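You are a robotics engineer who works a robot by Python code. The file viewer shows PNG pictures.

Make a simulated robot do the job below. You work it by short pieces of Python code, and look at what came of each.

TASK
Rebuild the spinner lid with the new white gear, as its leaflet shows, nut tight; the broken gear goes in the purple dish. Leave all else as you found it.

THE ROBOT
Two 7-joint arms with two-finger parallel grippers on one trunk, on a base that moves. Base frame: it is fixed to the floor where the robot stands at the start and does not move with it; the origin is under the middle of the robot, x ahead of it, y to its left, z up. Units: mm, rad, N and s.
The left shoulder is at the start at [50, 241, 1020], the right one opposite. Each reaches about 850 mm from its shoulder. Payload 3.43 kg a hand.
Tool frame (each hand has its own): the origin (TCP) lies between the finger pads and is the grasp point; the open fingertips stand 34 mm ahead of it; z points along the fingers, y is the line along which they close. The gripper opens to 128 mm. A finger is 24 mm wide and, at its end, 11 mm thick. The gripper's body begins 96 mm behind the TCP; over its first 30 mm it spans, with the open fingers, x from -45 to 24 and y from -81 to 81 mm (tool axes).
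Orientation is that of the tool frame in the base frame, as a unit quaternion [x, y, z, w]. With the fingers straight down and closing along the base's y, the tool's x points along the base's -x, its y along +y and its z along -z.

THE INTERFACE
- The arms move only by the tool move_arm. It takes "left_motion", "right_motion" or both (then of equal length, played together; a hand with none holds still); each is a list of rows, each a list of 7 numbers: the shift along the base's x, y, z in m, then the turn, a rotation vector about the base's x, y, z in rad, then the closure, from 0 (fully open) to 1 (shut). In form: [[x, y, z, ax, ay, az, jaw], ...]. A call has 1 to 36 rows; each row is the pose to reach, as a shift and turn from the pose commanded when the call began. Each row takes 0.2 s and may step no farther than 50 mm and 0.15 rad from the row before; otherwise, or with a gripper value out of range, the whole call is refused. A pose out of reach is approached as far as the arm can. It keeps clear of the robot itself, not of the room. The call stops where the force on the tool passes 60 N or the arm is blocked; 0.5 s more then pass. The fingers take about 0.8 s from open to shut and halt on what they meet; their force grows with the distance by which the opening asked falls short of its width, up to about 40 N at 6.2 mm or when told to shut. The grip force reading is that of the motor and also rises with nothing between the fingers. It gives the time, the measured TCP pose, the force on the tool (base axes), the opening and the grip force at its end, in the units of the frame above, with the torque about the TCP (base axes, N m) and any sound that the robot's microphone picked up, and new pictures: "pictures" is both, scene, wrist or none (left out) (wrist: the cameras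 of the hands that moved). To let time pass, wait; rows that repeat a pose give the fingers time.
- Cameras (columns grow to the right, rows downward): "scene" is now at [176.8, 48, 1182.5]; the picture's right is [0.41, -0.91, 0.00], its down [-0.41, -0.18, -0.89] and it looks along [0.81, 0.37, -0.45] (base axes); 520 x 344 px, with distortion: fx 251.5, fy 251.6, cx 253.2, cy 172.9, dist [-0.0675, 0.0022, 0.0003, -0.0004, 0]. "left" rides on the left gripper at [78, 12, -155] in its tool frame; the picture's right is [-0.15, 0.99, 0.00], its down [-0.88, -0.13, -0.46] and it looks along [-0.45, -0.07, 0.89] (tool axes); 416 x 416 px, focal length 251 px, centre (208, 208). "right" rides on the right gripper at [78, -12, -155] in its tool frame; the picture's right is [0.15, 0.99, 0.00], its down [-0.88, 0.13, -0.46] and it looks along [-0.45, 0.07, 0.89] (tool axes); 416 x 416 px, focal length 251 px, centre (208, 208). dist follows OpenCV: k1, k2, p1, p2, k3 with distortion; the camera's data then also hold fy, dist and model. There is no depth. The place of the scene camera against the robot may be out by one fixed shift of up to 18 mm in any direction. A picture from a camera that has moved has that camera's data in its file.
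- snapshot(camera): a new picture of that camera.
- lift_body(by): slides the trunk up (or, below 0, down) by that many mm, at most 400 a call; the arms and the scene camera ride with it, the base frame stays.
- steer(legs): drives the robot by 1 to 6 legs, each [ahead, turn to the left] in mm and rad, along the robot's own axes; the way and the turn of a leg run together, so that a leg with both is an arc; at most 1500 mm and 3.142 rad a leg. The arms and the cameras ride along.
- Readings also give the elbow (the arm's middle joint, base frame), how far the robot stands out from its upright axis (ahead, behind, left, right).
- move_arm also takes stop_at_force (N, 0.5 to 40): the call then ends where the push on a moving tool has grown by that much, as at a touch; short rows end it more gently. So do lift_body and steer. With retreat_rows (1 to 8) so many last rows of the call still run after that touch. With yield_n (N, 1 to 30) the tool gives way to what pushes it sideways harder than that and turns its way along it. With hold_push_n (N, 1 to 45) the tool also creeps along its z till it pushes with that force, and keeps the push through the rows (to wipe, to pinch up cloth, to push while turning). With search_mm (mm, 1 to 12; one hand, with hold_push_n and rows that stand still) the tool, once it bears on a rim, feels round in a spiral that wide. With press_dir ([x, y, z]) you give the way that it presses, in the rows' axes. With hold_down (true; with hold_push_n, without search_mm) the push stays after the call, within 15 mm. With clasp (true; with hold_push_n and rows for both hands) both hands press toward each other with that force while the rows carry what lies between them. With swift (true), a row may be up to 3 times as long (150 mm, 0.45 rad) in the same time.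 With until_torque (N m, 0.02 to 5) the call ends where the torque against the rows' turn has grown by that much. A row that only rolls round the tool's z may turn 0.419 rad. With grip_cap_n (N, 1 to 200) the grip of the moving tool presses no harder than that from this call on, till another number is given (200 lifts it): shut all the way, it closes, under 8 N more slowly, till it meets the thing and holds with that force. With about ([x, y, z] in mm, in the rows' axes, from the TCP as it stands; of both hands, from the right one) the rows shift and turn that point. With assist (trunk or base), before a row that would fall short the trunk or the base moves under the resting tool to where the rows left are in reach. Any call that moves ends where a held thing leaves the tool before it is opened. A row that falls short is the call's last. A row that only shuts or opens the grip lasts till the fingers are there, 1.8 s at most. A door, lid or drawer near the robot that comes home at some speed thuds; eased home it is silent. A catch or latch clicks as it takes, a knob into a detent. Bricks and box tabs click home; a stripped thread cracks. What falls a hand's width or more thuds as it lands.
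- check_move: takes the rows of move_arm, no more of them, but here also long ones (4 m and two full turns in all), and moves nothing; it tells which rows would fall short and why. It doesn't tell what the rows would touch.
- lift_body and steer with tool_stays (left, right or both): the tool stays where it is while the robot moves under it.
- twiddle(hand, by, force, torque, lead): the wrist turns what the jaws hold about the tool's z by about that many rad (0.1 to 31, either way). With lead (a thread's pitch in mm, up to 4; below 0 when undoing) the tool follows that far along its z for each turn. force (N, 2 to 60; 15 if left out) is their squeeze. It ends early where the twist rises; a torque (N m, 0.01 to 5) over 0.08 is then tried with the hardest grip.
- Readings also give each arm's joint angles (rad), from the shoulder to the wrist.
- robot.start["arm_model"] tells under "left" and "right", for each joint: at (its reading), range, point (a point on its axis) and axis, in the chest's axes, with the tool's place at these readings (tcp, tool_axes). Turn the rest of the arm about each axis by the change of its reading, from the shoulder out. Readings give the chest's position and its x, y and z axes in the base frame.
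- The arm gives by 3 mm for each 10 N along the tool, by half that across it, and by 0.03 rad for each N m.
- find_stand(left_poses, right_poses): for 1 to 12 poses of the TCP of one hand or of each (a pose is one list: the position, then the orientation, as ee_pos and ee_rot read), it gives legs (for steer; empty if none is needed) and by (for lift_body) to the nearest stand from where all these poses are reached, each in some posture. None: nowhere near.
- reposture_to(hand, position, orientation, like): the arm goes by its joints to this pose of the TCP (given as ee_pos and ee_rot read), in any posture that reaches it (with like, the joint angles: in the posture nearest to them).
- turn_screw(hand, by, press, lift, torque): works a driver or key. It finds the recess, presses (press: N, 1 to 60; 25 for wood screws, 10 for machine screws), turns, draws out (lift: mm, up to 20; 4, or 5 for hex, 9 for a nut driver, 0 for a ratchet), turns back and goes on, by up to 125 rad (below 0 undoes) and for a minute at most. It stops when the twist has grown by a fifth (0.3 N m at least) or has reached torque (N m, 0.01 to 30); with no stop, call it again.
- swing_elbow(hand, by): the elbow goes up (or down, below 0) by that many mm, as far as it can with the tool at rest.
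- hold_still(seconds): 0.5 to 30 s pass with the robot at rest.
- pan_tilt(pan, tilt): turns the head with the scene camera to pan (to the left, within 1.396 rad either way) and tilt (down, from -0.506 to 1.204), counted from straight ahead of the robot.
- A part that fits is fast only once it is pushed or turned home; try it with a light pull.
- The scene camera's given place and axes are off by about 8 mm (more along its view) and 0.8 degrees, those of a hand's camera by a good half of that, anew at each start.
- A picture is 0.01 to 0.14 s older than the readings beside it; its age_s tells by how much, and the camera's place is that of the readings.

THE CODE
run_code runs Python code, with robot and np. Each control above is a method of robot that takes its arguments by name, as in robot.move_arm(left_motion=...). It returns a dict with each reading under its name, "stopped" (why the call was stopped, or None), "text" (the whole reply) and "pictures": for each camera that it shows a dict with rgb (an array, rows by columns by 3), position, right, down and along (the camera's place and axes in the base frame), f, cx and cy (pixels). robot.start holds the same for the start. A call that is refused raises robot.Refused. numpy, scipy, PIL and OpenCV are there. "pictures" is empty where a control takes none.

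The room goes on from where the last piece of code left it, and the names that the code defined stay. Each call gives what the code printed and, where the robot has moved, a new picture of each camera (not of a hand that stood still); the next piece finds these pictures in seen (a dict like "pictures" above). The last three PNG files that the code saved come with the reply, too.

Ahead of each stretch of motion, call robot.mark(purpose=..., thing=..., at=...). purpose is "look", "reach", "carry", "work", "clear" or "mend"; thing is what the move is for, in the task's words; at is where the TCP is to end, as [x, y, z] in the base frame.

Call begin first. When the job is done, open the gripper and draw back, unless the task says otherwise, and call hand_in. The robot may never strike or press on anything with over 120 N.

Request:
begin()

```text
The code runs in /workdir/runs/start0.
time_s: 0.0
left_ee_pos: [281.3, 338.5, 1011.5]
left_ee_rot: [0.0, 1.0, -0.001, 0.0]
left_wrist_force: [0.7, -0.3, -0.8]
left_moment: [0.01, 0.02, 0.02]
left_gripper_width: 127.7
left_grip_force: 0.1
left_joint angles: [0.148, 2.065, 0.435, 2.098, -0.836, 1.77, -2.464]
left_elbow: [44.2, 509.7, 1177.1]
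right_ee_pos: [372.4, -12.5, 1014.0]
right_ee_rot: [0.0, 1.0, 0.0, 0.0]
right_wrist_force: [0.9, -0.5, -0.1]
right_moment: [0.02, 0.04, -0.02]
right_gripper_width: 127.8
right_grip_force: 0.0
right_joint angles: [1.864, 0.185, -1.162, 1.583, -1.246, 2.011, -1.611]
right_elbow: [344.3, -276.5, 1116.5]
trunk travel left (down, up): [-191.0, 210.0]
robot x, y, heading: [0.1, -1.4, 0.009]
stands out: [419.0, 280.0, 584.0, 344.0]
chest position: [-0.0, 1.1, 1019.9]
chest axes: [[1.0, 0.0, 0.0], [0.0, 1.0, 0.0], [0.0, 0.0, 1.0]]
head pan, tilt: [0.422, 0.466]
at 0 s; pictures: scene, right, left
```

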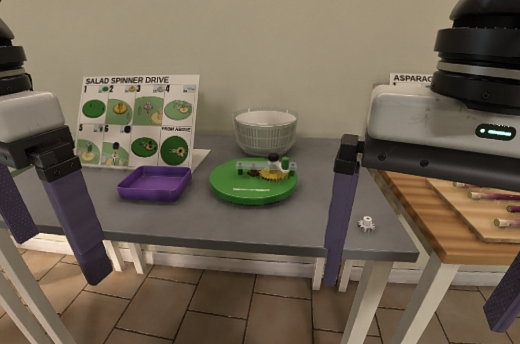

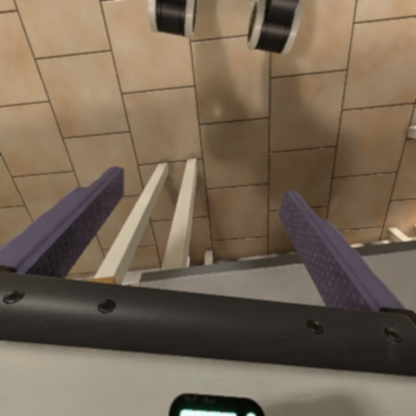

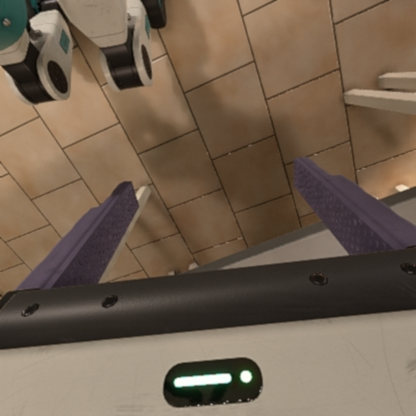

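```python
from PIL import Image
import cv2, json
s=robot.start
print(s.keys())
p=s['pictures']['scene']
print({k:v for k,v in p.items() if k!='rgb'})
print(s['arm_model'])
def crop(rgb,box,z,name):
    im=Image.fromarray(rgb).crop(box)
    im=im.resize((int(im.width*z),int(im.height*z)),Image.BICUBIC); im.save(name)
crop(p['rgb'],(0,0,520,344),3,'a.png')
crop(p['rgb'],(65,65,215,185),8,'b.png')
crop(p['rgb'],(195,135,315,215),10,'c.png')
print([m for m in dir(robot) if not m.startswith('_')])
```

```text
dict_keys(['stopped', 'text', 'time_s', 'left_ee_pos', 'left_ee_rot', 'left_wrist_force', 'left_moment', 'left_gripper_width', 'left_grip_force', 'left_joint angles', 'left_elbow', 'right_ee_pos', 'right_ee_rot', 'right_wrist_force', 'right_moment', 'right_gripper_width', 'right_grip_force', 'right_joint angles', 'right_elbow', 'trunk travel left (down, up)', 'robot x, y, heading', 'stands out', 'chest position', 'chest axes', 'head pan, tilt', 'pictures', 'arm_model'])
{'position': array([ 176.8,   48. , 1182.5]), 'right': array([ 0.4102, -0.912 ,  0.    ]), 'down': array([-0.4097, -0.1843, -0.8934]), 'along': array([ 0.8148,  0.3665, -0.4492]), 'f': 251.5, 'cx': 253.2, 'cy': 172.9, 'fy': 251.6, 'dist': array([-0.0675,  0.0022,  0.0003, -0.0004,  0.    ]), 'model': 'radial', 'age_s': 0.046}
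{'left': {'at': [0.1487, 2.06455, 0.43424, 2.09736, -0.83601, 1.76889, -2.46388], 'range': [[-1.15192, 2.96706], [-0.40143, 2.56563], [-2.56563, 2.56563], [0.03491, 2.51327], [-2.86234, 2.86234], [-2.00713, 2.00713], [-3.00197, 3.00197]], 'point': [[50.0, 176.8, 0.0], [50.0, 241.2, 0.0], [43.5, 323.0, 43.6], [45.1, 510.1, 155.3], [125.6, 464.3, 187.4], [281.4, 338.9, 227.7], [281.4, 338.8, 172.7]], 'axis': [[0.0, -1.0, 0.0], [0.989, 0.0, 0.1481], [0.0702, -0.8806, -0.4687], [0.5344, 0.4299, -0.7277], [-0.7635, 0.6149, -0.1974], [0.6273, 0.7788, -0.0004], [-0.0002, 0.0007, 1.0]], 'slides': [False, False, False, False, False, False, False], 'tcp': [281.4, 338.7, -8.3], 'tool_axes': [[-1.0, 0.0005, -0.0002], [0.0005, 1.0, -0.0007], [0.0002, -0.0007, -1.0]]}, 'right': {'at': [1.86401, 0.18518, -1.16291, 1.58301, -1.24547, 2.00992, -1.61024], 'range': [[-1.15192, 2.96706], [-0.40143, 2.56563], [-2.56563, 2.56563], [0.03491, 2.51327], [-2.86234, 2.86234], [-2.00713, 2.00713], [-3.00197, 3.00197]], 'point': [[50.0, -176.7, 0.0], [50.0, -241.1, 0.0], [137.5, -258.3, 26.4], [342.6, -280.2, 96.6], [364.9, -196.8, 143.2], [372.1, -12.3, 229.9], [372.1, -12.3, 174.9]], 'axis': [[0.0, -1.0, 0.0], [0.289, 0.0, -0.9573], [0.941, -0.184, 0.284], [-0.3352, -0.3898, 0.8577], [0.0356, 0.9045, 0.425], [-0.9992, 0.0393, 0.0], [0.0, -0.0003, -1.0]], 'slides': [False, False, False, False, False, False, False], 'tcp': [372.1, -12.3, -6.1], 'tool_axes': [[-1.0, -0.0002, 0.0], [-0.0002, 1.0, -0.0003], [0.0, -0.0003, -1.0]]}}
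['Refused', 'start']
at 0 s; pictures: a.png, b.png, c.png
```

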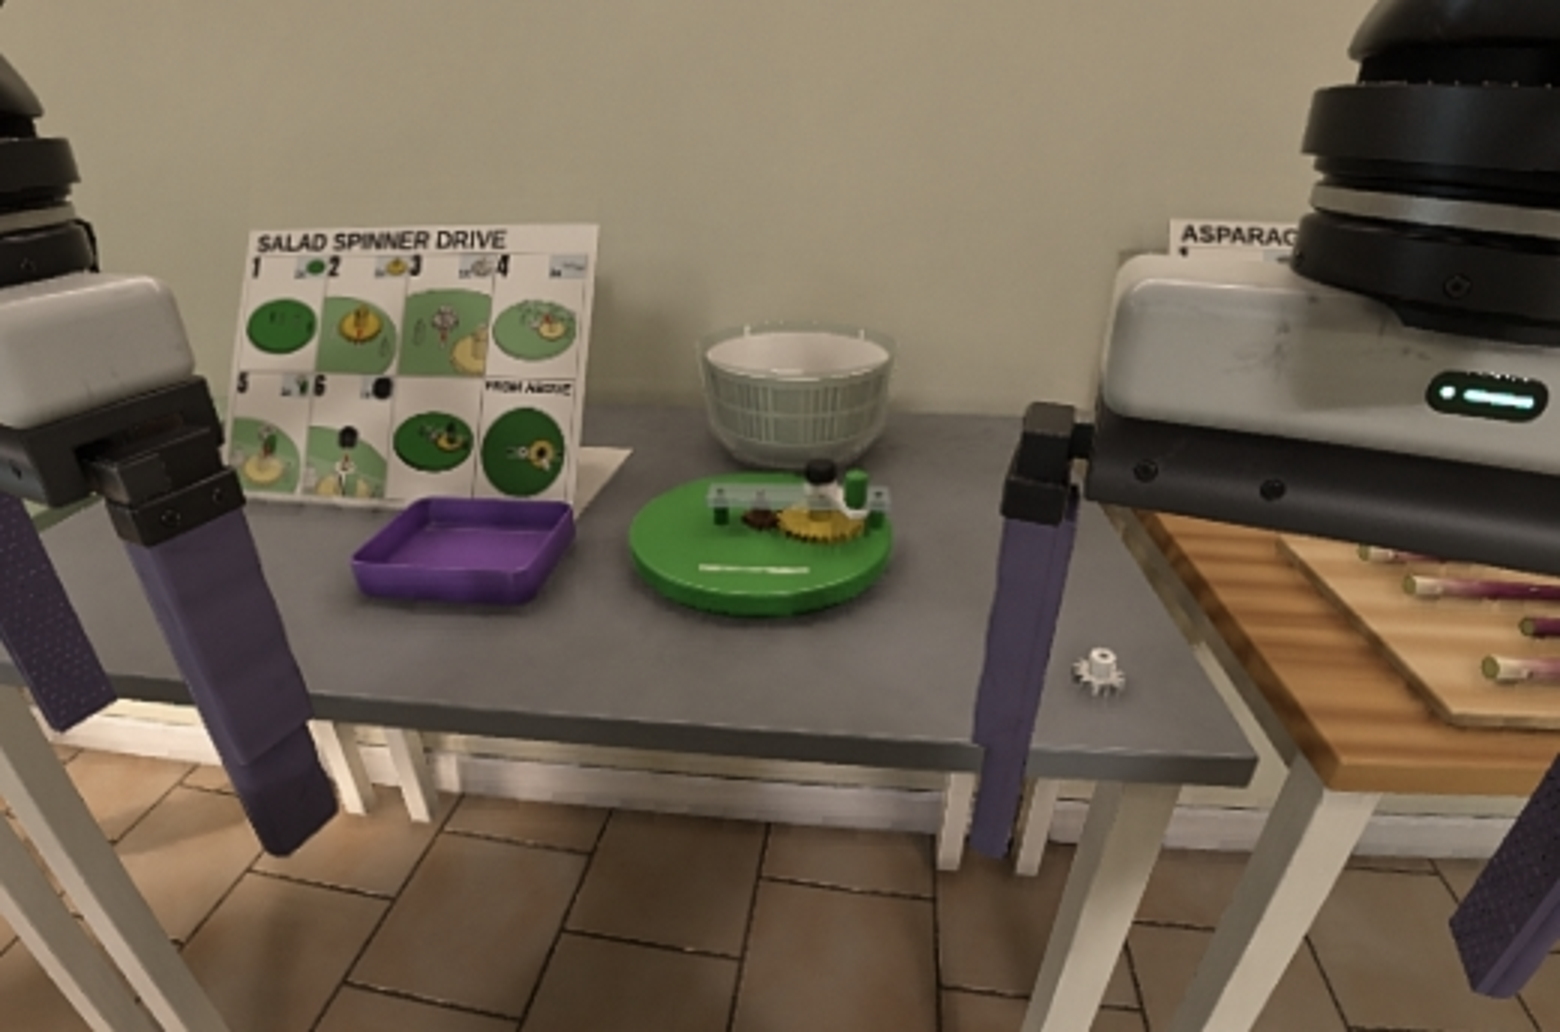

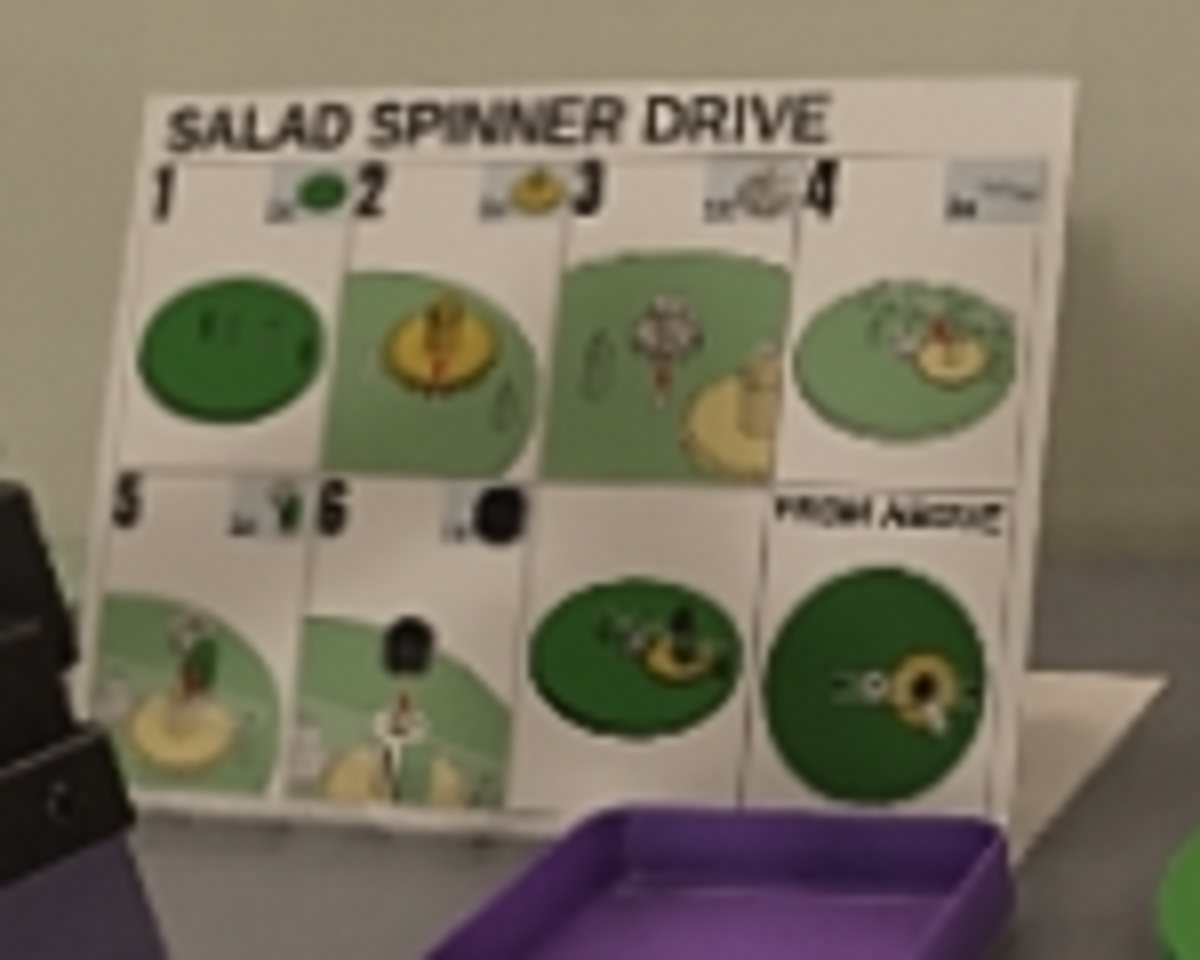

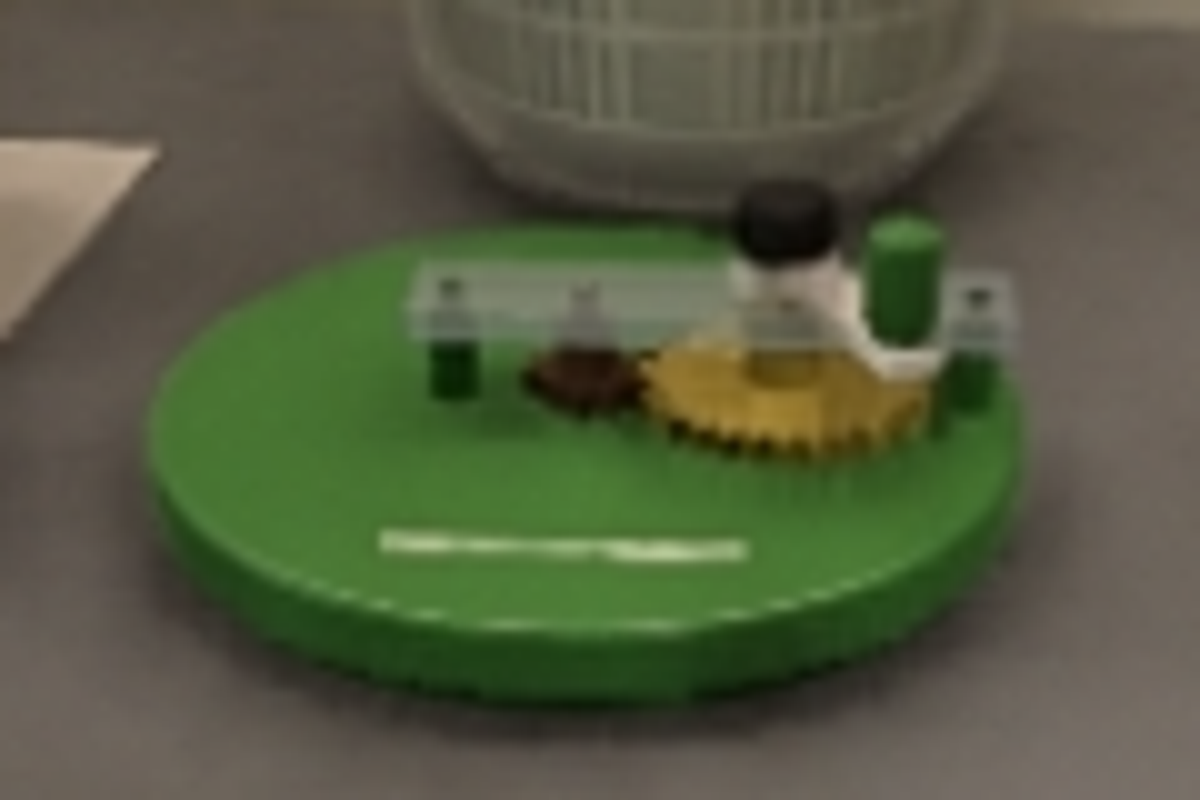

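```python
from scipy.spatial.transform import Rotation as R
np.set_printoptions(precision=3,suppress=True,linewidth=150)
def KD(p):
    K=np.array([[p['f'],0,p['cx']],[0,p.get('fy',p['f']),p['cy']],[0,0,1.]])
    return K,np.array(p.get('dist',np.zeros(5)),float)
def ray(p,u,v):
    K,D=KD(p)
    x,y=cv2.undistortPoints(np.array([[[u,v]]],float),K,D)[0,0]
    d=x*np.array(p['right'])+y*np.array(p['down'])+np.array(p['along'])
    return np.array(p['position'],float),d/np.linalg.norm(d)
def onz(p,u,v,z):
    o,d=ray(p,u,v); return o+d*(z-o[2])/d[2]
def proj(p,P):
    K,D=KD(p); P=np.atleast_2d(np.array(P,float))-p['position']
    C=np.stack([P@p['right'],P@p['down'],P@p['along']],1)
    return cv2.projectPoints(C,np.zeros(3),np.zeros(3),K,D)[0][:,0,:].squeeze()
def tri(obs):
    A=np.zeros((3,3));b=np.zeros(3);rs=[]
    for p,u,v in obs:
        o,d=ray(p,u,v);M=np.eye(3)-np.outer(d,d);A+=M;b+=M@o;rs.append((o,M))
    X=np.linalg.solve(A,b)
    return X,[float(np.linalg.norm(M@(X-o))) for o,M in rs]
P0=s['pictures']
crop(P0['right']['rgb'],(0,130,416,330),3.5,'a.png')
crop(P0['left']['rgb'],(0,130,416,330),3.5,'b.png')
for k in ('left','right'): print({a:b for a,b in P0[k].items() if a!='rgb'})
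for z in (750,800,850,900):
    print(z,[onz(P0['scene'],u/3-.33,v/3-.33,z).round(0) for u,v in [(310,694),(1255,757),(760,560),(1100,680),(460,570)]])
```

```text
{'position': array([ 203.2,  349.9, 1166.6]), 'right': array([ 0.146,  0.989, -0.001]), 'down': array([ 0.88 , -0.13 ,  0.456]), 'along': array([ 0.451, -0.068, -0.89 ]), 'f': 251.3, 'cx': 208.0, 'cy': 208.0, 'age_s': 0.016}
{'position': array([ 295.5,  -25. , 1168.2]), 'right': array([-0.145,  0.989, -0.001]), 'down': array([0.881, 0.13 , 0.456]), 'along': array([ 0.451,  0.065, -0.89 ]), 'f': 251.3, 'cx': 208.0, 'cy': 208.0, 'age_s': 0.043}
750 [array([481., 625., 750.]), array([ 737., -136.,  750.]), array([867., 359., 750.]), array([792., -13., 750.]), array([705., 661., 750.])]
800 [array([446., 559., 800.]), array([ 673., -115.,  800.]), array([787., 323., 800.]), array([721.,  -6., 800.]), array([644., 590., 800.])]
850 [array([411., 492., 850.]), array([608., -93., 850.]), array([707., 287., 850.]), array([650.,   1., 850.]), array([583., 519., 850.])]
900 [array([376., 425., 900.]), array([543., -72., 900.]), array([627., 251., 900.]), array([579.,   8., 900.]), array([522., 448., 900.])]
at 0 s; pictures: a.png, b.png
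```

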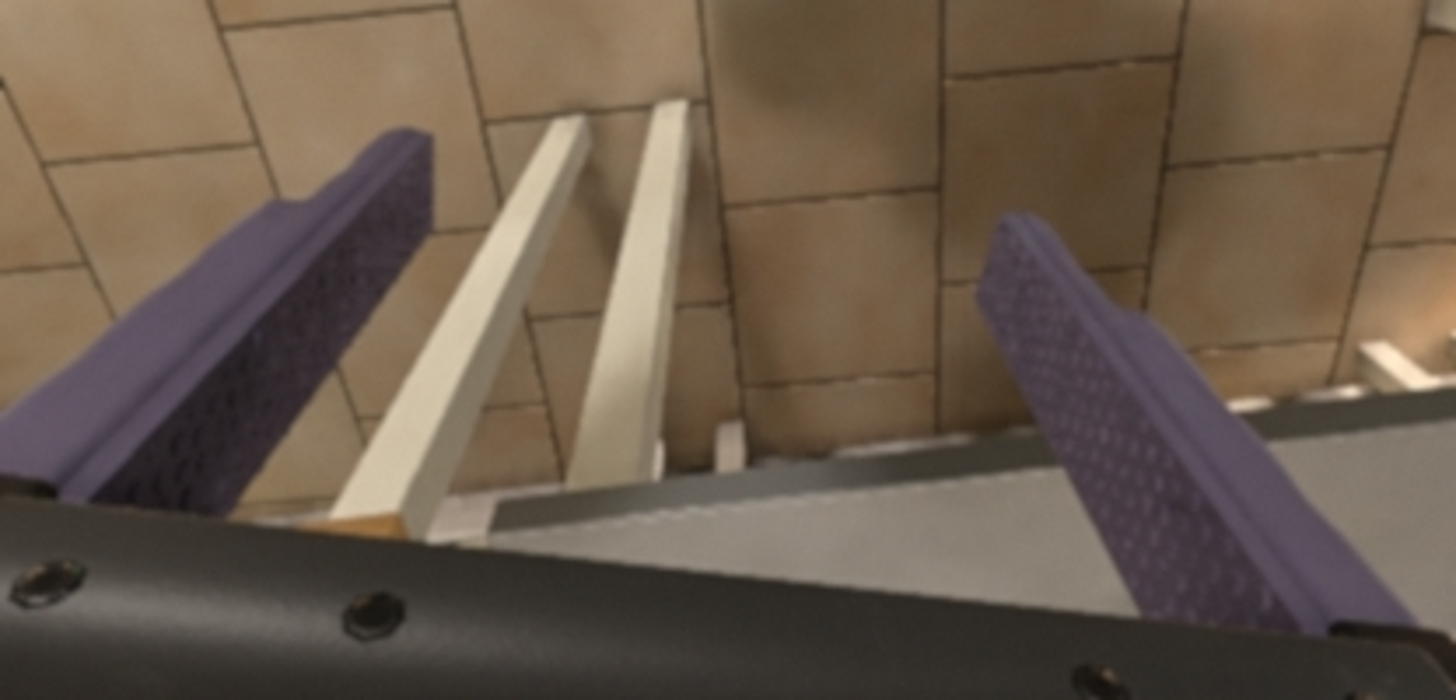

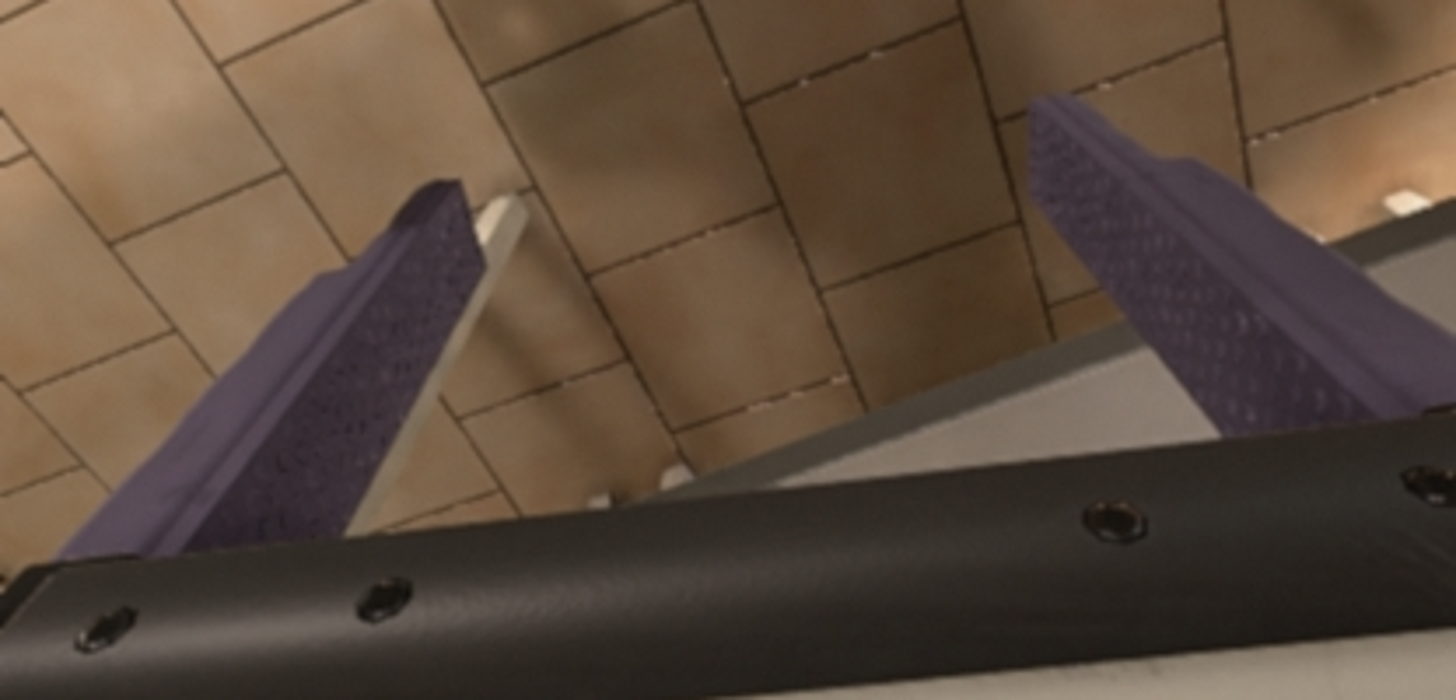

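```python
print(tri([(P0['right'],492/3.5-.5,130+535/3.5-.5),(P0['scene'],1257/3-.5,757/3-.5)]))
print(tri([(P0['right'],497/3.5-.5,130+501/3.5-.5),(P0['scene'],1247/3-.5,785/3-.5)]))
for z in (830,850,870):
    print(z,onz(P0['right'],492/3.5-.5,130+535/3.5-.5,z),onz(P0['right'],1450/3.5-.5,130+421/3.5-.5,z),onz(P0['left'],780/3.5-.5,130+485/3.5-.5,z),onz(P0['left'],1140/3.5-.5,130+346/3.5-.5,z))
print(s['text'])
```

```text
(array([615.261, -95.681, 845.625]), [0.9699625193041655, 0.9699625193042538])
(array([621.882, -99.581, 815.688]), [0.1324416870684682, 0.13244168706856468])
830 [631.656 -98.406 830.   ] [494.037 347.073 830.   ] [492.084 331.681 830.   ] [436.248 501.022 830.   ]
850 [611.777 -94.065 850.   ] [482.296 325.07  850.   ] [474.919 332.764 850.   ] [422.4   492.043 850.   ]
870 [591.898 -89.724 870.   ] [470.556 303.067 870.   ] [457.754 333.846 870.   ] [408.553 483.063 870.   ]
time_s: 0.0
left_ee_pos: [281.3, 338.5, 1011.5]
left_ee_rot: [0.0, 1.0, -0.001, 0.0]
left_wrist_force: [0.7, -0.3, -0.8]
left_moment: [0.01, 0.02, 0.02]
left_gripper_width: 127.7
left_grip_force: 0.1
left_joint angles: [0.148, 2.065, 0.435, 2.098, -0.836, 1.77, -2.464]
left_elbow: [44.2, 509.7, 1177.1]
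right_ee_pos: [372.4, -12.5, 1014.0]
right_ee_rot: [0.0, 1.0, 0.0, 0.0]
right_wrist_force: [0.9, -0.5, -0.1]
right_moment: [0.02, 0.04, -0.02]
right_gripper_width: 127.8
right_grip_force: 0.0
right_joint angles: [1.864, 0.185, -1.162, 1.583, -1.246, 2.011, -1.611]
right_elbow: [344.3, -276.5, 1116.5]
trunk travel left (down, up): [-191.0, 210.0]
robot x, y, heading: [0.1, -1.4, 0.009]
stands out: [419.0, 280.0, 584.0, 344.0]
chest position: [-0.0, 1.1, 1019.9]
chest axes: [[1.0, 0.0, 0.0], [0.0, 1.0, 0.0], [0.0, 0.0, 1.0]]
head pan, tilt: [0.422, 0.466]
at 0 s; pictures: none, as the robot has not moved
```

```python
p=P0['scene'];ZT=847
def c10(u,v): return 195+u/10-.5,135+v/10-.5
for z in (865,870,875):
    pts=np.array([onz(p,*c10(*q),z) for q in [(148,425),(1025,430),(600,628),(570,222),(300,570),(880,572),(300,280)]])
    A=np.c_[2*pts[:,:2],np.ones(len(pts))];sol=np.linalg.lstsq(A,(pts[:,:2]**2).sum(1),rcond=None)[0]
    print(z,sol[:2],np.sqrt(sol[2]+sol[:2]@sol[:2]),pts[2])
print('bottom front',onz(p,*c10(600,705),ZT))
th=0.331;U=np.array([np.cos(th),np.sin(th),0]);V=np.array([-np.sin(th),np.cos(th),0])
for n,(u,v,z) in dict(corner=(1257,757,ZT),edge=(310,694,ZT),edge2=(60,672,ZT),gear=(1100,682,ZT),dishFL=(360,597,ZT),dishFR=(527,603,ZT),dishBR=(573,545,ZT),leafL=(240,503,ZT),leafR=(577,520,ZT),leafB=(632,450,ZT),bowl=(797,470,ZT),back=(950,414,ZT),lid=(761,531,868)).items():
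    X=onz(p,u/3-.5,v/3-.5,z);print(n,X.round(0),round(X@U),round(X@V))
for n,(k,u,v) in dict(leg=('right',192,159),leg2=('right',163,163),wheel=('right',272,52),wheel2=('right',172,36),legL=('left',346,97),legL2=('left',380,80),wl=('left',130,88),wl2=('left',45,102)).items():
    X=onz(P0[k],u,v,0 if 'leg' in n else 70);print(n,X.round(0),round(X@U),round(X@V))
```

```text
865 [747.682 303.653] 120.46908940936034 [637.251 251.749 865.   ]
870 [738.692 299.627] 118.57193839503735 [630.    248.541 870.   ]
875 [729.702 295.601] 116.67478738071601 [622.749 245.332 875.   ]
bottom front [632.198 249.455 847.   ]
corner [613. -96. 847.] 548 -290
edge [413. 497. 847.] 552 336
edge2 [343. 694. 847.] 550 544
gear [652.   1. 847.] 617 -211
dishFL [517. 569. 847.] 674 370
dishFR [570. 434. 847.] 680 226
dishBR [666. 461. 847.] 780 219
leafL [593. 849. 847.] 837 610
leafR [711. 489. 847.] 831 231
leafB [894. 543. 847.] 1022 223
bowl [918. 337. 847.] 978 20
back [1192.  217.  847.] 1197 -182
lid [727. 296. 868.] 784 43
leg [640. -52.   0.] 588 -258
leg2 [ 679. -187.    0.] 581 -398
wheel [171. 197.  70.] 226 130
wheel2 [ 176. -176.   70.] 109 -223
legL [356. 919.   0.] 635 753
legL2 [ 310. 1051.    0.] 635 893
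wl [189.  40.  70.] 192 -24
wl2 [ 188. -314.   70.] 76 -358
at 0 s; pictures: none, as the robot has not moved
```

```python
from scipy.optimize import least_squares
goal=295*U+35*V
def sim(legs,x=0,y=0,h=0.0):
    for d,a in legs:
        c=d*np.sinc(a/2/np.pi);x+=c*np.cos(h+a/2);y+=c*np.sin(h+a/2);h+=a
    return np.array([x,y,h])
f=lambda q:sim([(q[0],q[1]),(q[0],th-q[1])])[:2]-goal[:2]
q=least_squares(f,[150,.6]).x;legs=[[float(q[0]),float(q[1])],[float(q[0]),float(th-q[1])]];print(legs)
robot.mark(purpose='reach',thing='spinner lid',at=[float(goal[0]+355),float(goal[1]+109),1014])
r=robot.steer(legs=legs);print(r['text'])
```

```text
[[151.22252283315288, 0.7313819211373047], [151.22252283315288, -0.4003819211373047]]
time_s: 3.8
left_ee_pos: [420.6, 545.9, 1011.6]
left_ee_rot: [-0.17, 0.985, 0.0, 0.0]
left_wrist_force: [0.4, 0.6, 0.2]
left_moment: [0.03, -0.01, -0.04]
left_gripper_width: 127.7
left_grip_force: 0.0
left_joint angles: [0.148, 2.065, 0.435, 2.096, -0.836, 1.77, -2.464]
left_elbow: [139.5, 626.8, 1173.9]
right_ee_pos: [623.6, 243.5, 1012.9]
right_ee_rot: [-0.17, 0.985, 0.0, 0.0]
right_wrist_force: [0.5, 0.4, 0.6]
right_moment: [0.01, 0.03, -0.01]
right_gripper_width: 127.8
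right_grip_force: 0.1
right_joint angles: [1.864, 0.185, -1.162, 1.583, -1.244, 2.011, -1.609]
right_elbow: [685.2, -18.4, 1117.8]
trunk travel left (down, up): [-191.0, 210.0]
robot x, y, heading: [269.3, 131.1, 0.34]
stands out: [419.0, 280.0, 584.0, 344.0]
chest position: [268.8, 131.1, 1019.2]
chest axes: [[0.9421, 0.3354, -0.0002], [-0.3354, 0.9421, 0.0002], [0.0002, -0.0001, 1.0]]
head pan, tilt: [0.422, 0.466]
at 4 s; pictures: scene, right, left
```

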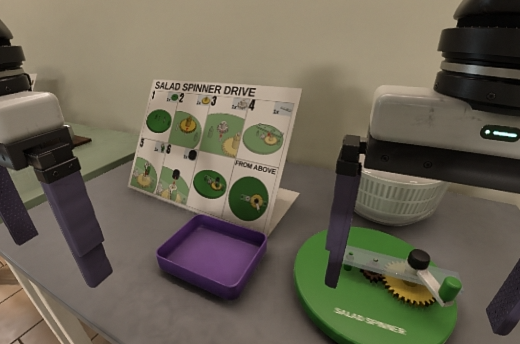

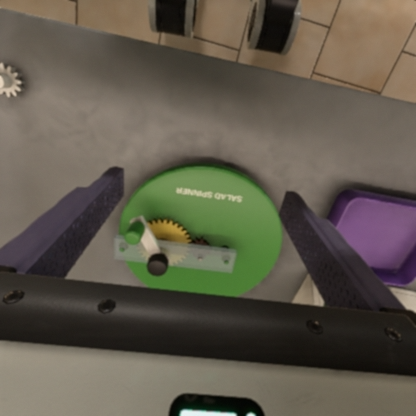

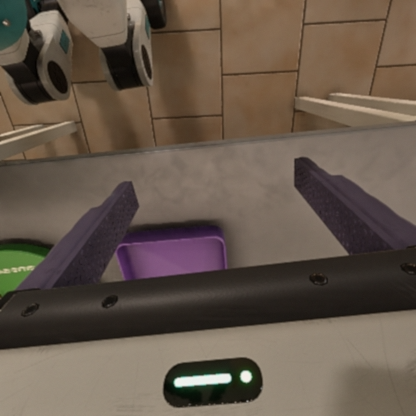

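```python
def avg(cam,n=6):
    ps=[robot.snapshot(camera=cam)['pictures'][cam] for _ in range(n)]
    p=dict(ps[-1]);p['rgb']=np.mean([q['rgb'] for q in ps],0).round().astype(np.uint8);return p
S1=avg('scene');R1=avg('right');L1=seen['left']
src=np.float32([[153,79],[303,87],[266,238],[128,186]])
M=cv2.getPerspectiveTransform(src,np.float32([[0,0],[1500,0],[1500,1150],[0,1150]]))
Image.fromarray(cv2.warpPerspective(S1['rgb'],M,(1500,1150),flags=cv2.INTER_LANCZOS4)).save('a.png')
crop(S1['rgb'],(330,230,480,320),10,'b.png')
crop(R1['rgb'],(105,200,245,290),10,'c.png')
print(robot.snapshot(camera='left').keys())
```

```text
dict_keys(['stopped', 'text', 'taken', 'pictures'])
at 4 s; pictures: a.png, b.png, c.png
```

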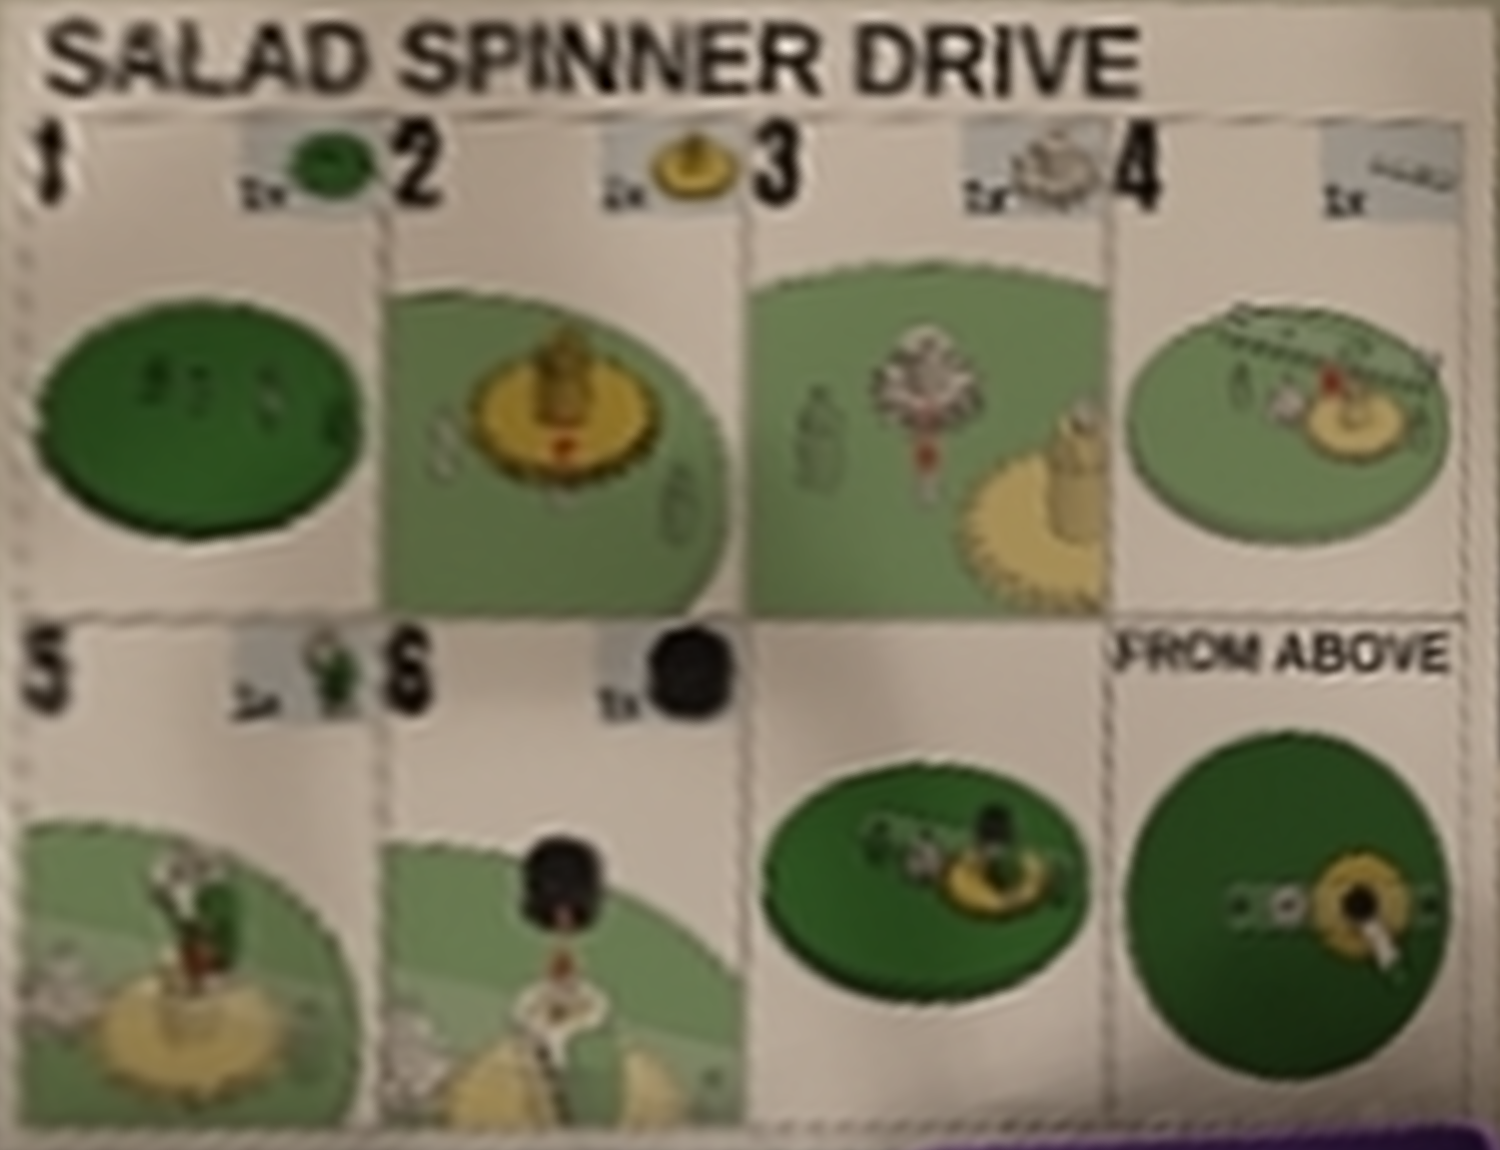

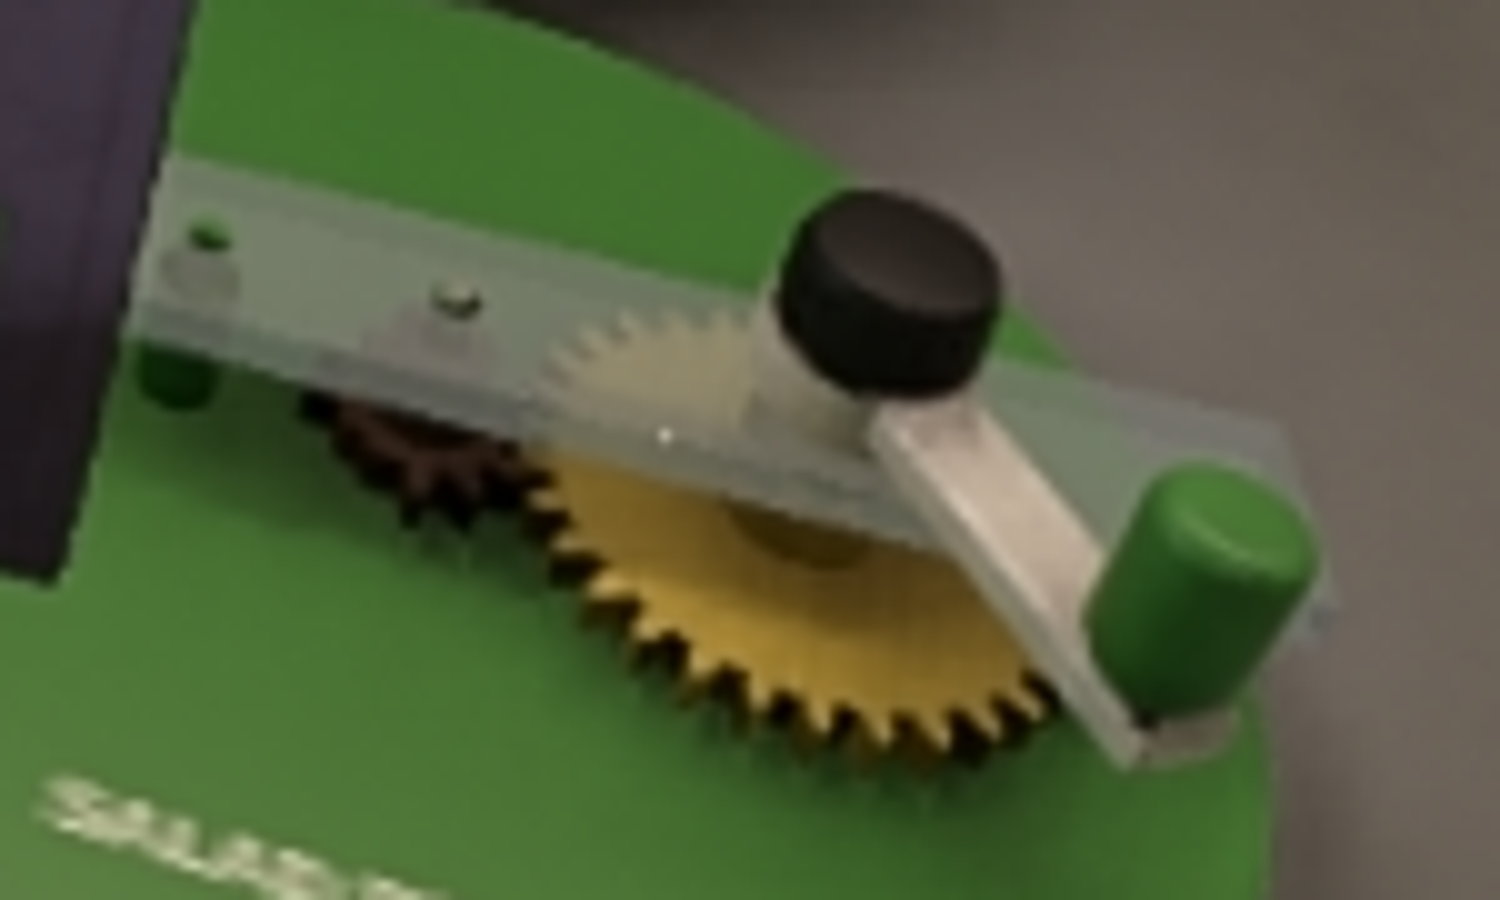

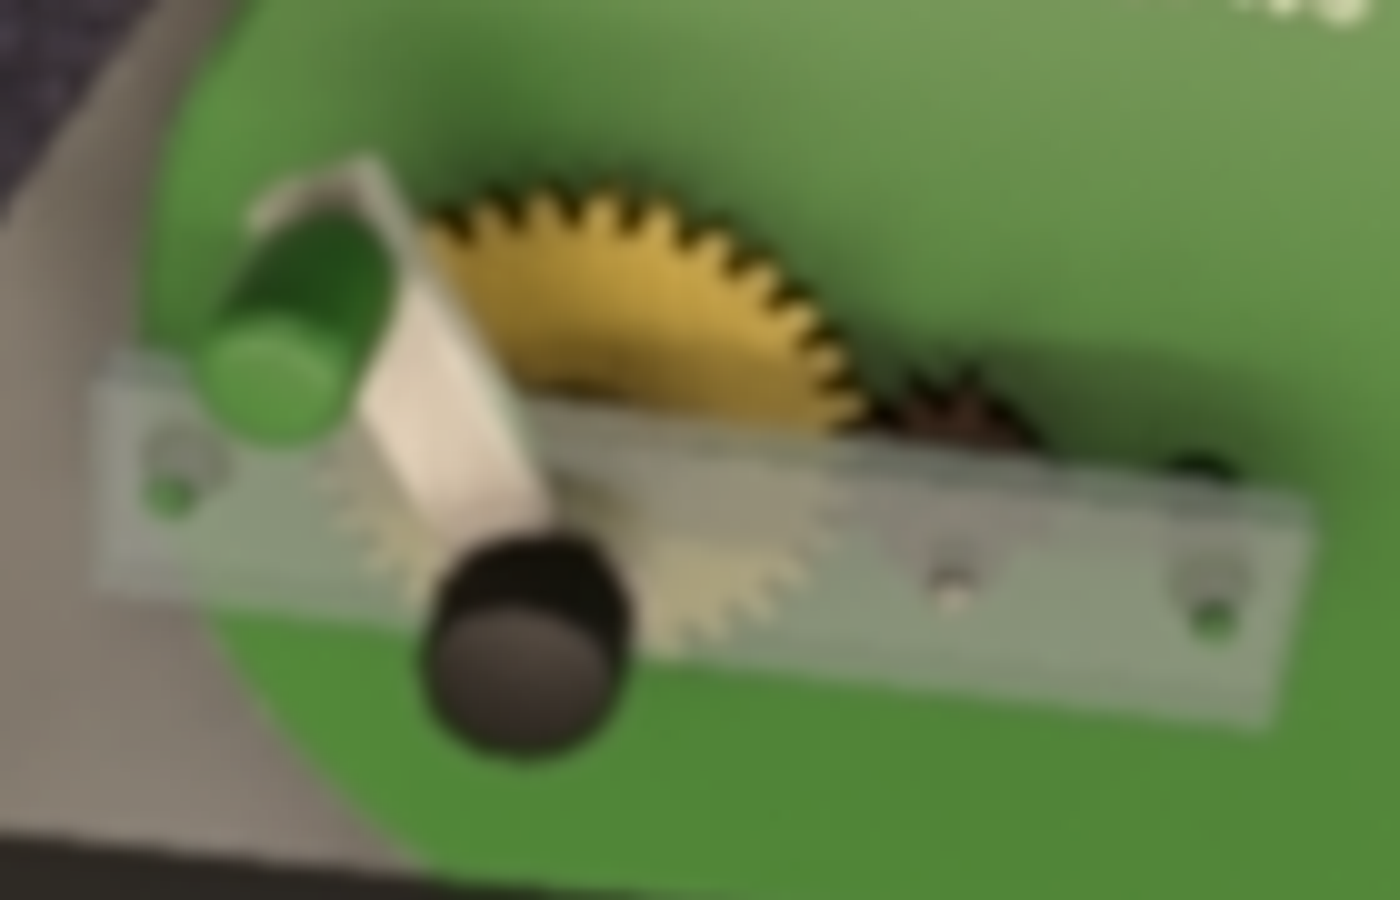

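```python
def uvz(X): X=np.array(X);return np.array([X@U,X@V,X[2]])
def W(u,v,z): return u*U+v*V+np.array([0,0,z])
def cc(box,z): return lambda u,v:(box[0]+u/z-.5,box[1]+v/z-.5)
s1=cc((330,230),10);r1=cc((105,200),10);S0=P0['scene']
ob=dict(nut=[(S1,*s1(900,250)),(R1,*r1(520,685)),(S0,*c10(787,198))],
 knob=[(S1,*s1(1235,520)),(R1,*r1(273,385)),(S0,*c10(905,230))],
 pinL=[(S1,*s1(210,228)),(R1,*r1(1212,625)),(S0,*c10(452,286))],
 pinC=[(S1,*s1(457,293)),(R1,*r1(950,592)),(S0,*c10(585,291))],
 pinR=[(R1,*r1(170,498)),(S0,*c10(978,295))],
 brBR=[(S1,*s1(1280,422)),(R1,*r1(92,590)),(S0,*c10(1008,272))])
for k,o in ob.items():
    X,e=tri(o);X2,e2=tri(o[:2]);print(k,uvz(X),np.round(e,1),uvz(X2),np.round(e2,1))
crop(R1['rgb'],(70,150,150,230),12,'a.png');crop(R1['rgb'],(260,175,340,255),12,'b.png')
def Rm(q): return R.from_quat(q).as_matrix()
Tp=np.array(r['right_ee_pos']);TR=Rm(r['right_ee_rot'])
for y in(-64,64):
  for x in (-12,12): print(x,y,proj(R1,Tp+TR@np.array([x,y,34])))
print(TR.T@(R1['position']-Tp),TR.T@R1['right'],TR.T@R1['down'],TR.T@R1['along'])
print(r['right_ee_rot'],r['right_ee_pos'],R1['right'].tolist(),R1['position'].tolist())
```

```text
nut [797.067 -13.401 931.758] [5.1 3.8 5.4] [801.194 -16.819 929.263] [3.5 3.5]
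knob [748.764 -41.649 943.944] [6.1 4.6 4.5] [754.818 -46.211 938.365] [4.8 4.8]
pinL [802.187  75.121 898.705] [5.4 3.7 6.7] [805.994  72.079 895.445] [3.1 3.1]
pinC [800.603  38.89  900.307] [5.4 3.7 6.5] [804.163  35.584 897.721] [3.3 3.3]
pinR [804.228 -62.656 901.265] [2.2 2.2] [804.228 -62.656 901.265] [2.2 2.2]
brBR [812.432 -72.948 906.366] [5.1 3.8 4.7] [819.091 -77.847 901.273] [3.7 3.7]
-12 -64 [128.341 189.388]
12 -64 [128.444 161.025]
-12 64 [280.431 209.682]
12 64 [288.648 183.61 ]
[  76.711  -11.555 -155.5  ] [ 0.146  0.989 -0.001] [-0.88   0.13  -0.456] [-0.451  0.068  0.89 ]
[-0.17, 0.985, 0.0, 0.0] [623.6, 243.5, 1012.9] [-0.4695, 0.883, 0.0008] [555.2, 206.9, 1168.4]
at 4 s; pictures: a.png, b.png
```

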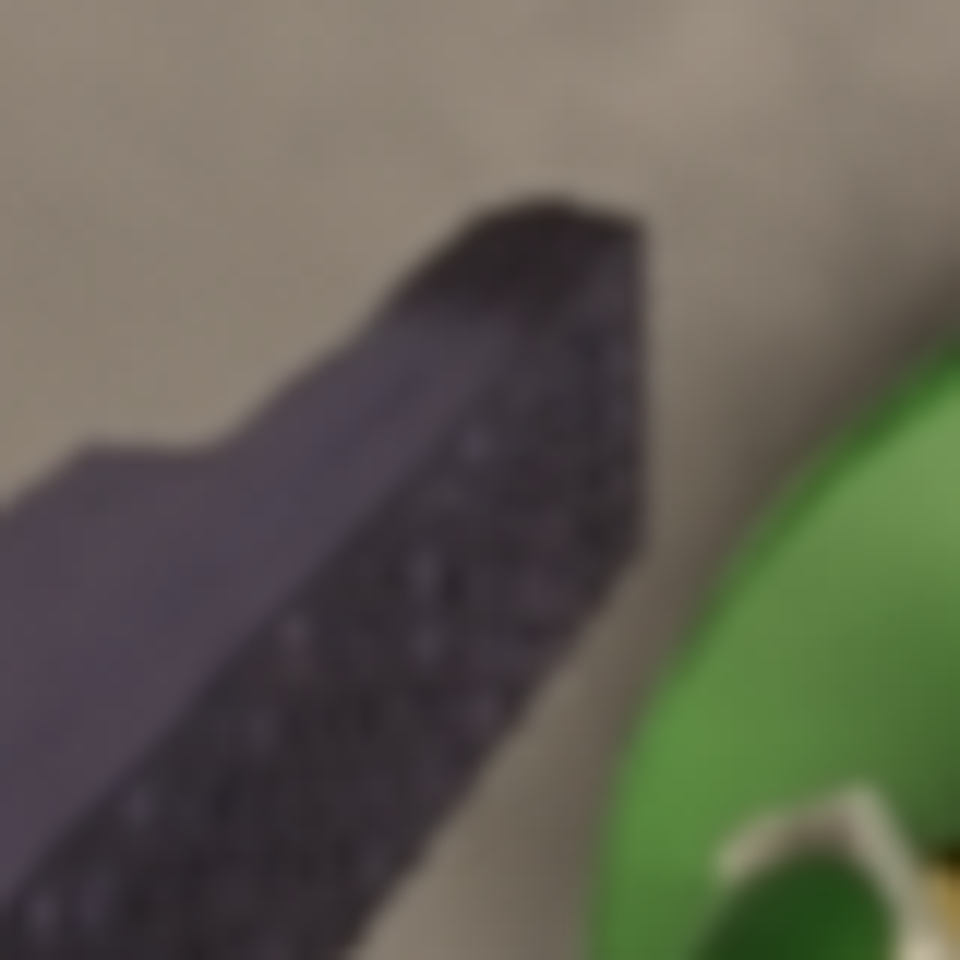

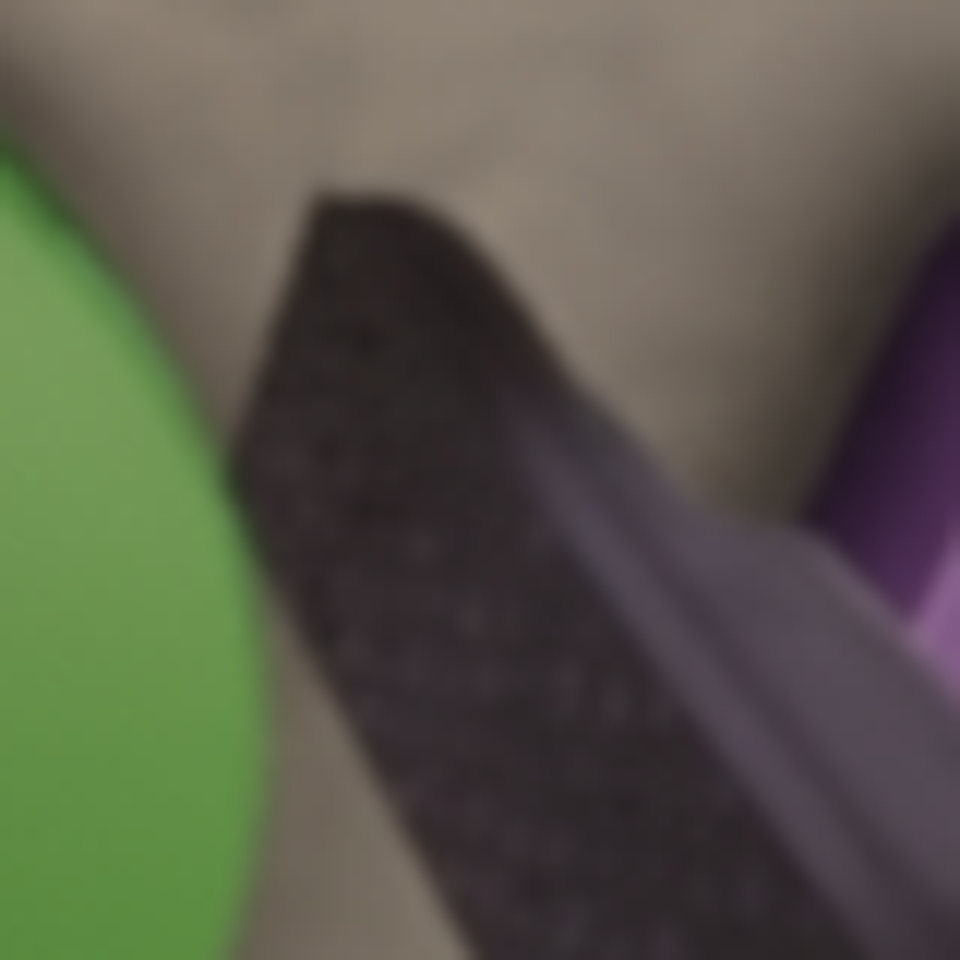

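```python
from PIL import ImageDraw
def view(p,box,z,pts=None,lines=None,gamma=1.0,grid=True):
    a=(255*(p['rgb']/255.)**gamma).astype(np.uint8)
    im=Image.fromarray(a).crop(box);im=im.resize((int(im.width*z),int(im.height*z)),Image.BICUBIC)
    d=ImageDraw.Draw(im);f=lambda q:((q[0]-box[0]+.5)*z,(q[1]-box[1]+.5)*z)
    if pts is not None:
        for q in np.atleast_2d(pts):
            x,y=f(q);d.ellipse([x-2,y-2,x+2,y+2],fill=(255,0,0))
    for l in (lines or []): d.line([f(q) for q in l],fill=(0,255,255),width=1)
    return im
def mosaic(ims,name,cols=None):
    cols=cols or len(ims);w=max(i.width for i in ims);h=max(i.height for i in ims)
    M=Image.new('RGB',(w*cols,h*((len(ims)+cols-1)//cols)))
    for k,i in enumerate(ims): M.paste(i,(w*(k%cols),h*(k//cols)))
    M.save(name)
def tips(r,h):
    Tp=np.array(r[h+'_ee_pos']);TR=Rm(r[h+'_ee_rot']);w=r[h+'_gripper_width']/2
    return np.array([Tp+TR@np.array([x,y,34]) for y in(-w,w) for x in(-12,12)])
L1=avg('left');r_1=r
pp=np.vstack([proj(S1,tips(r,'right')),proj(S1,tips(r,'left'))]);print(pp)
mosaic([view(S1,b,10,pp,gamma=.6) for b in [(305,250,355,300),(470,294,520,344),(70,245,120,295),(0,205,50,255)]],'a.png',2)
pl=proj(L1,tips(r,'left'));print(pl)
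mosaic([view(L1,b,12,pl,gamma=.6) for b in [(105,170,155,220),(280,145,330,195)]],'b.png')
```

```text
[[468.722 302.919]
 [475.407 325.502]
 [331.443 264.268]
 [327.45  281.388]
 [109.636 256.524]
 [ 90.635 271.53 ]
 [ 46.162 225.004]
 [ 27.559 235.501]]
[[134.672 210.626]
 [126.389 184.558]
 [286.509 190.247]
 [286.33  161.913]]
at 4 s; pictures: a.png, b.png
```

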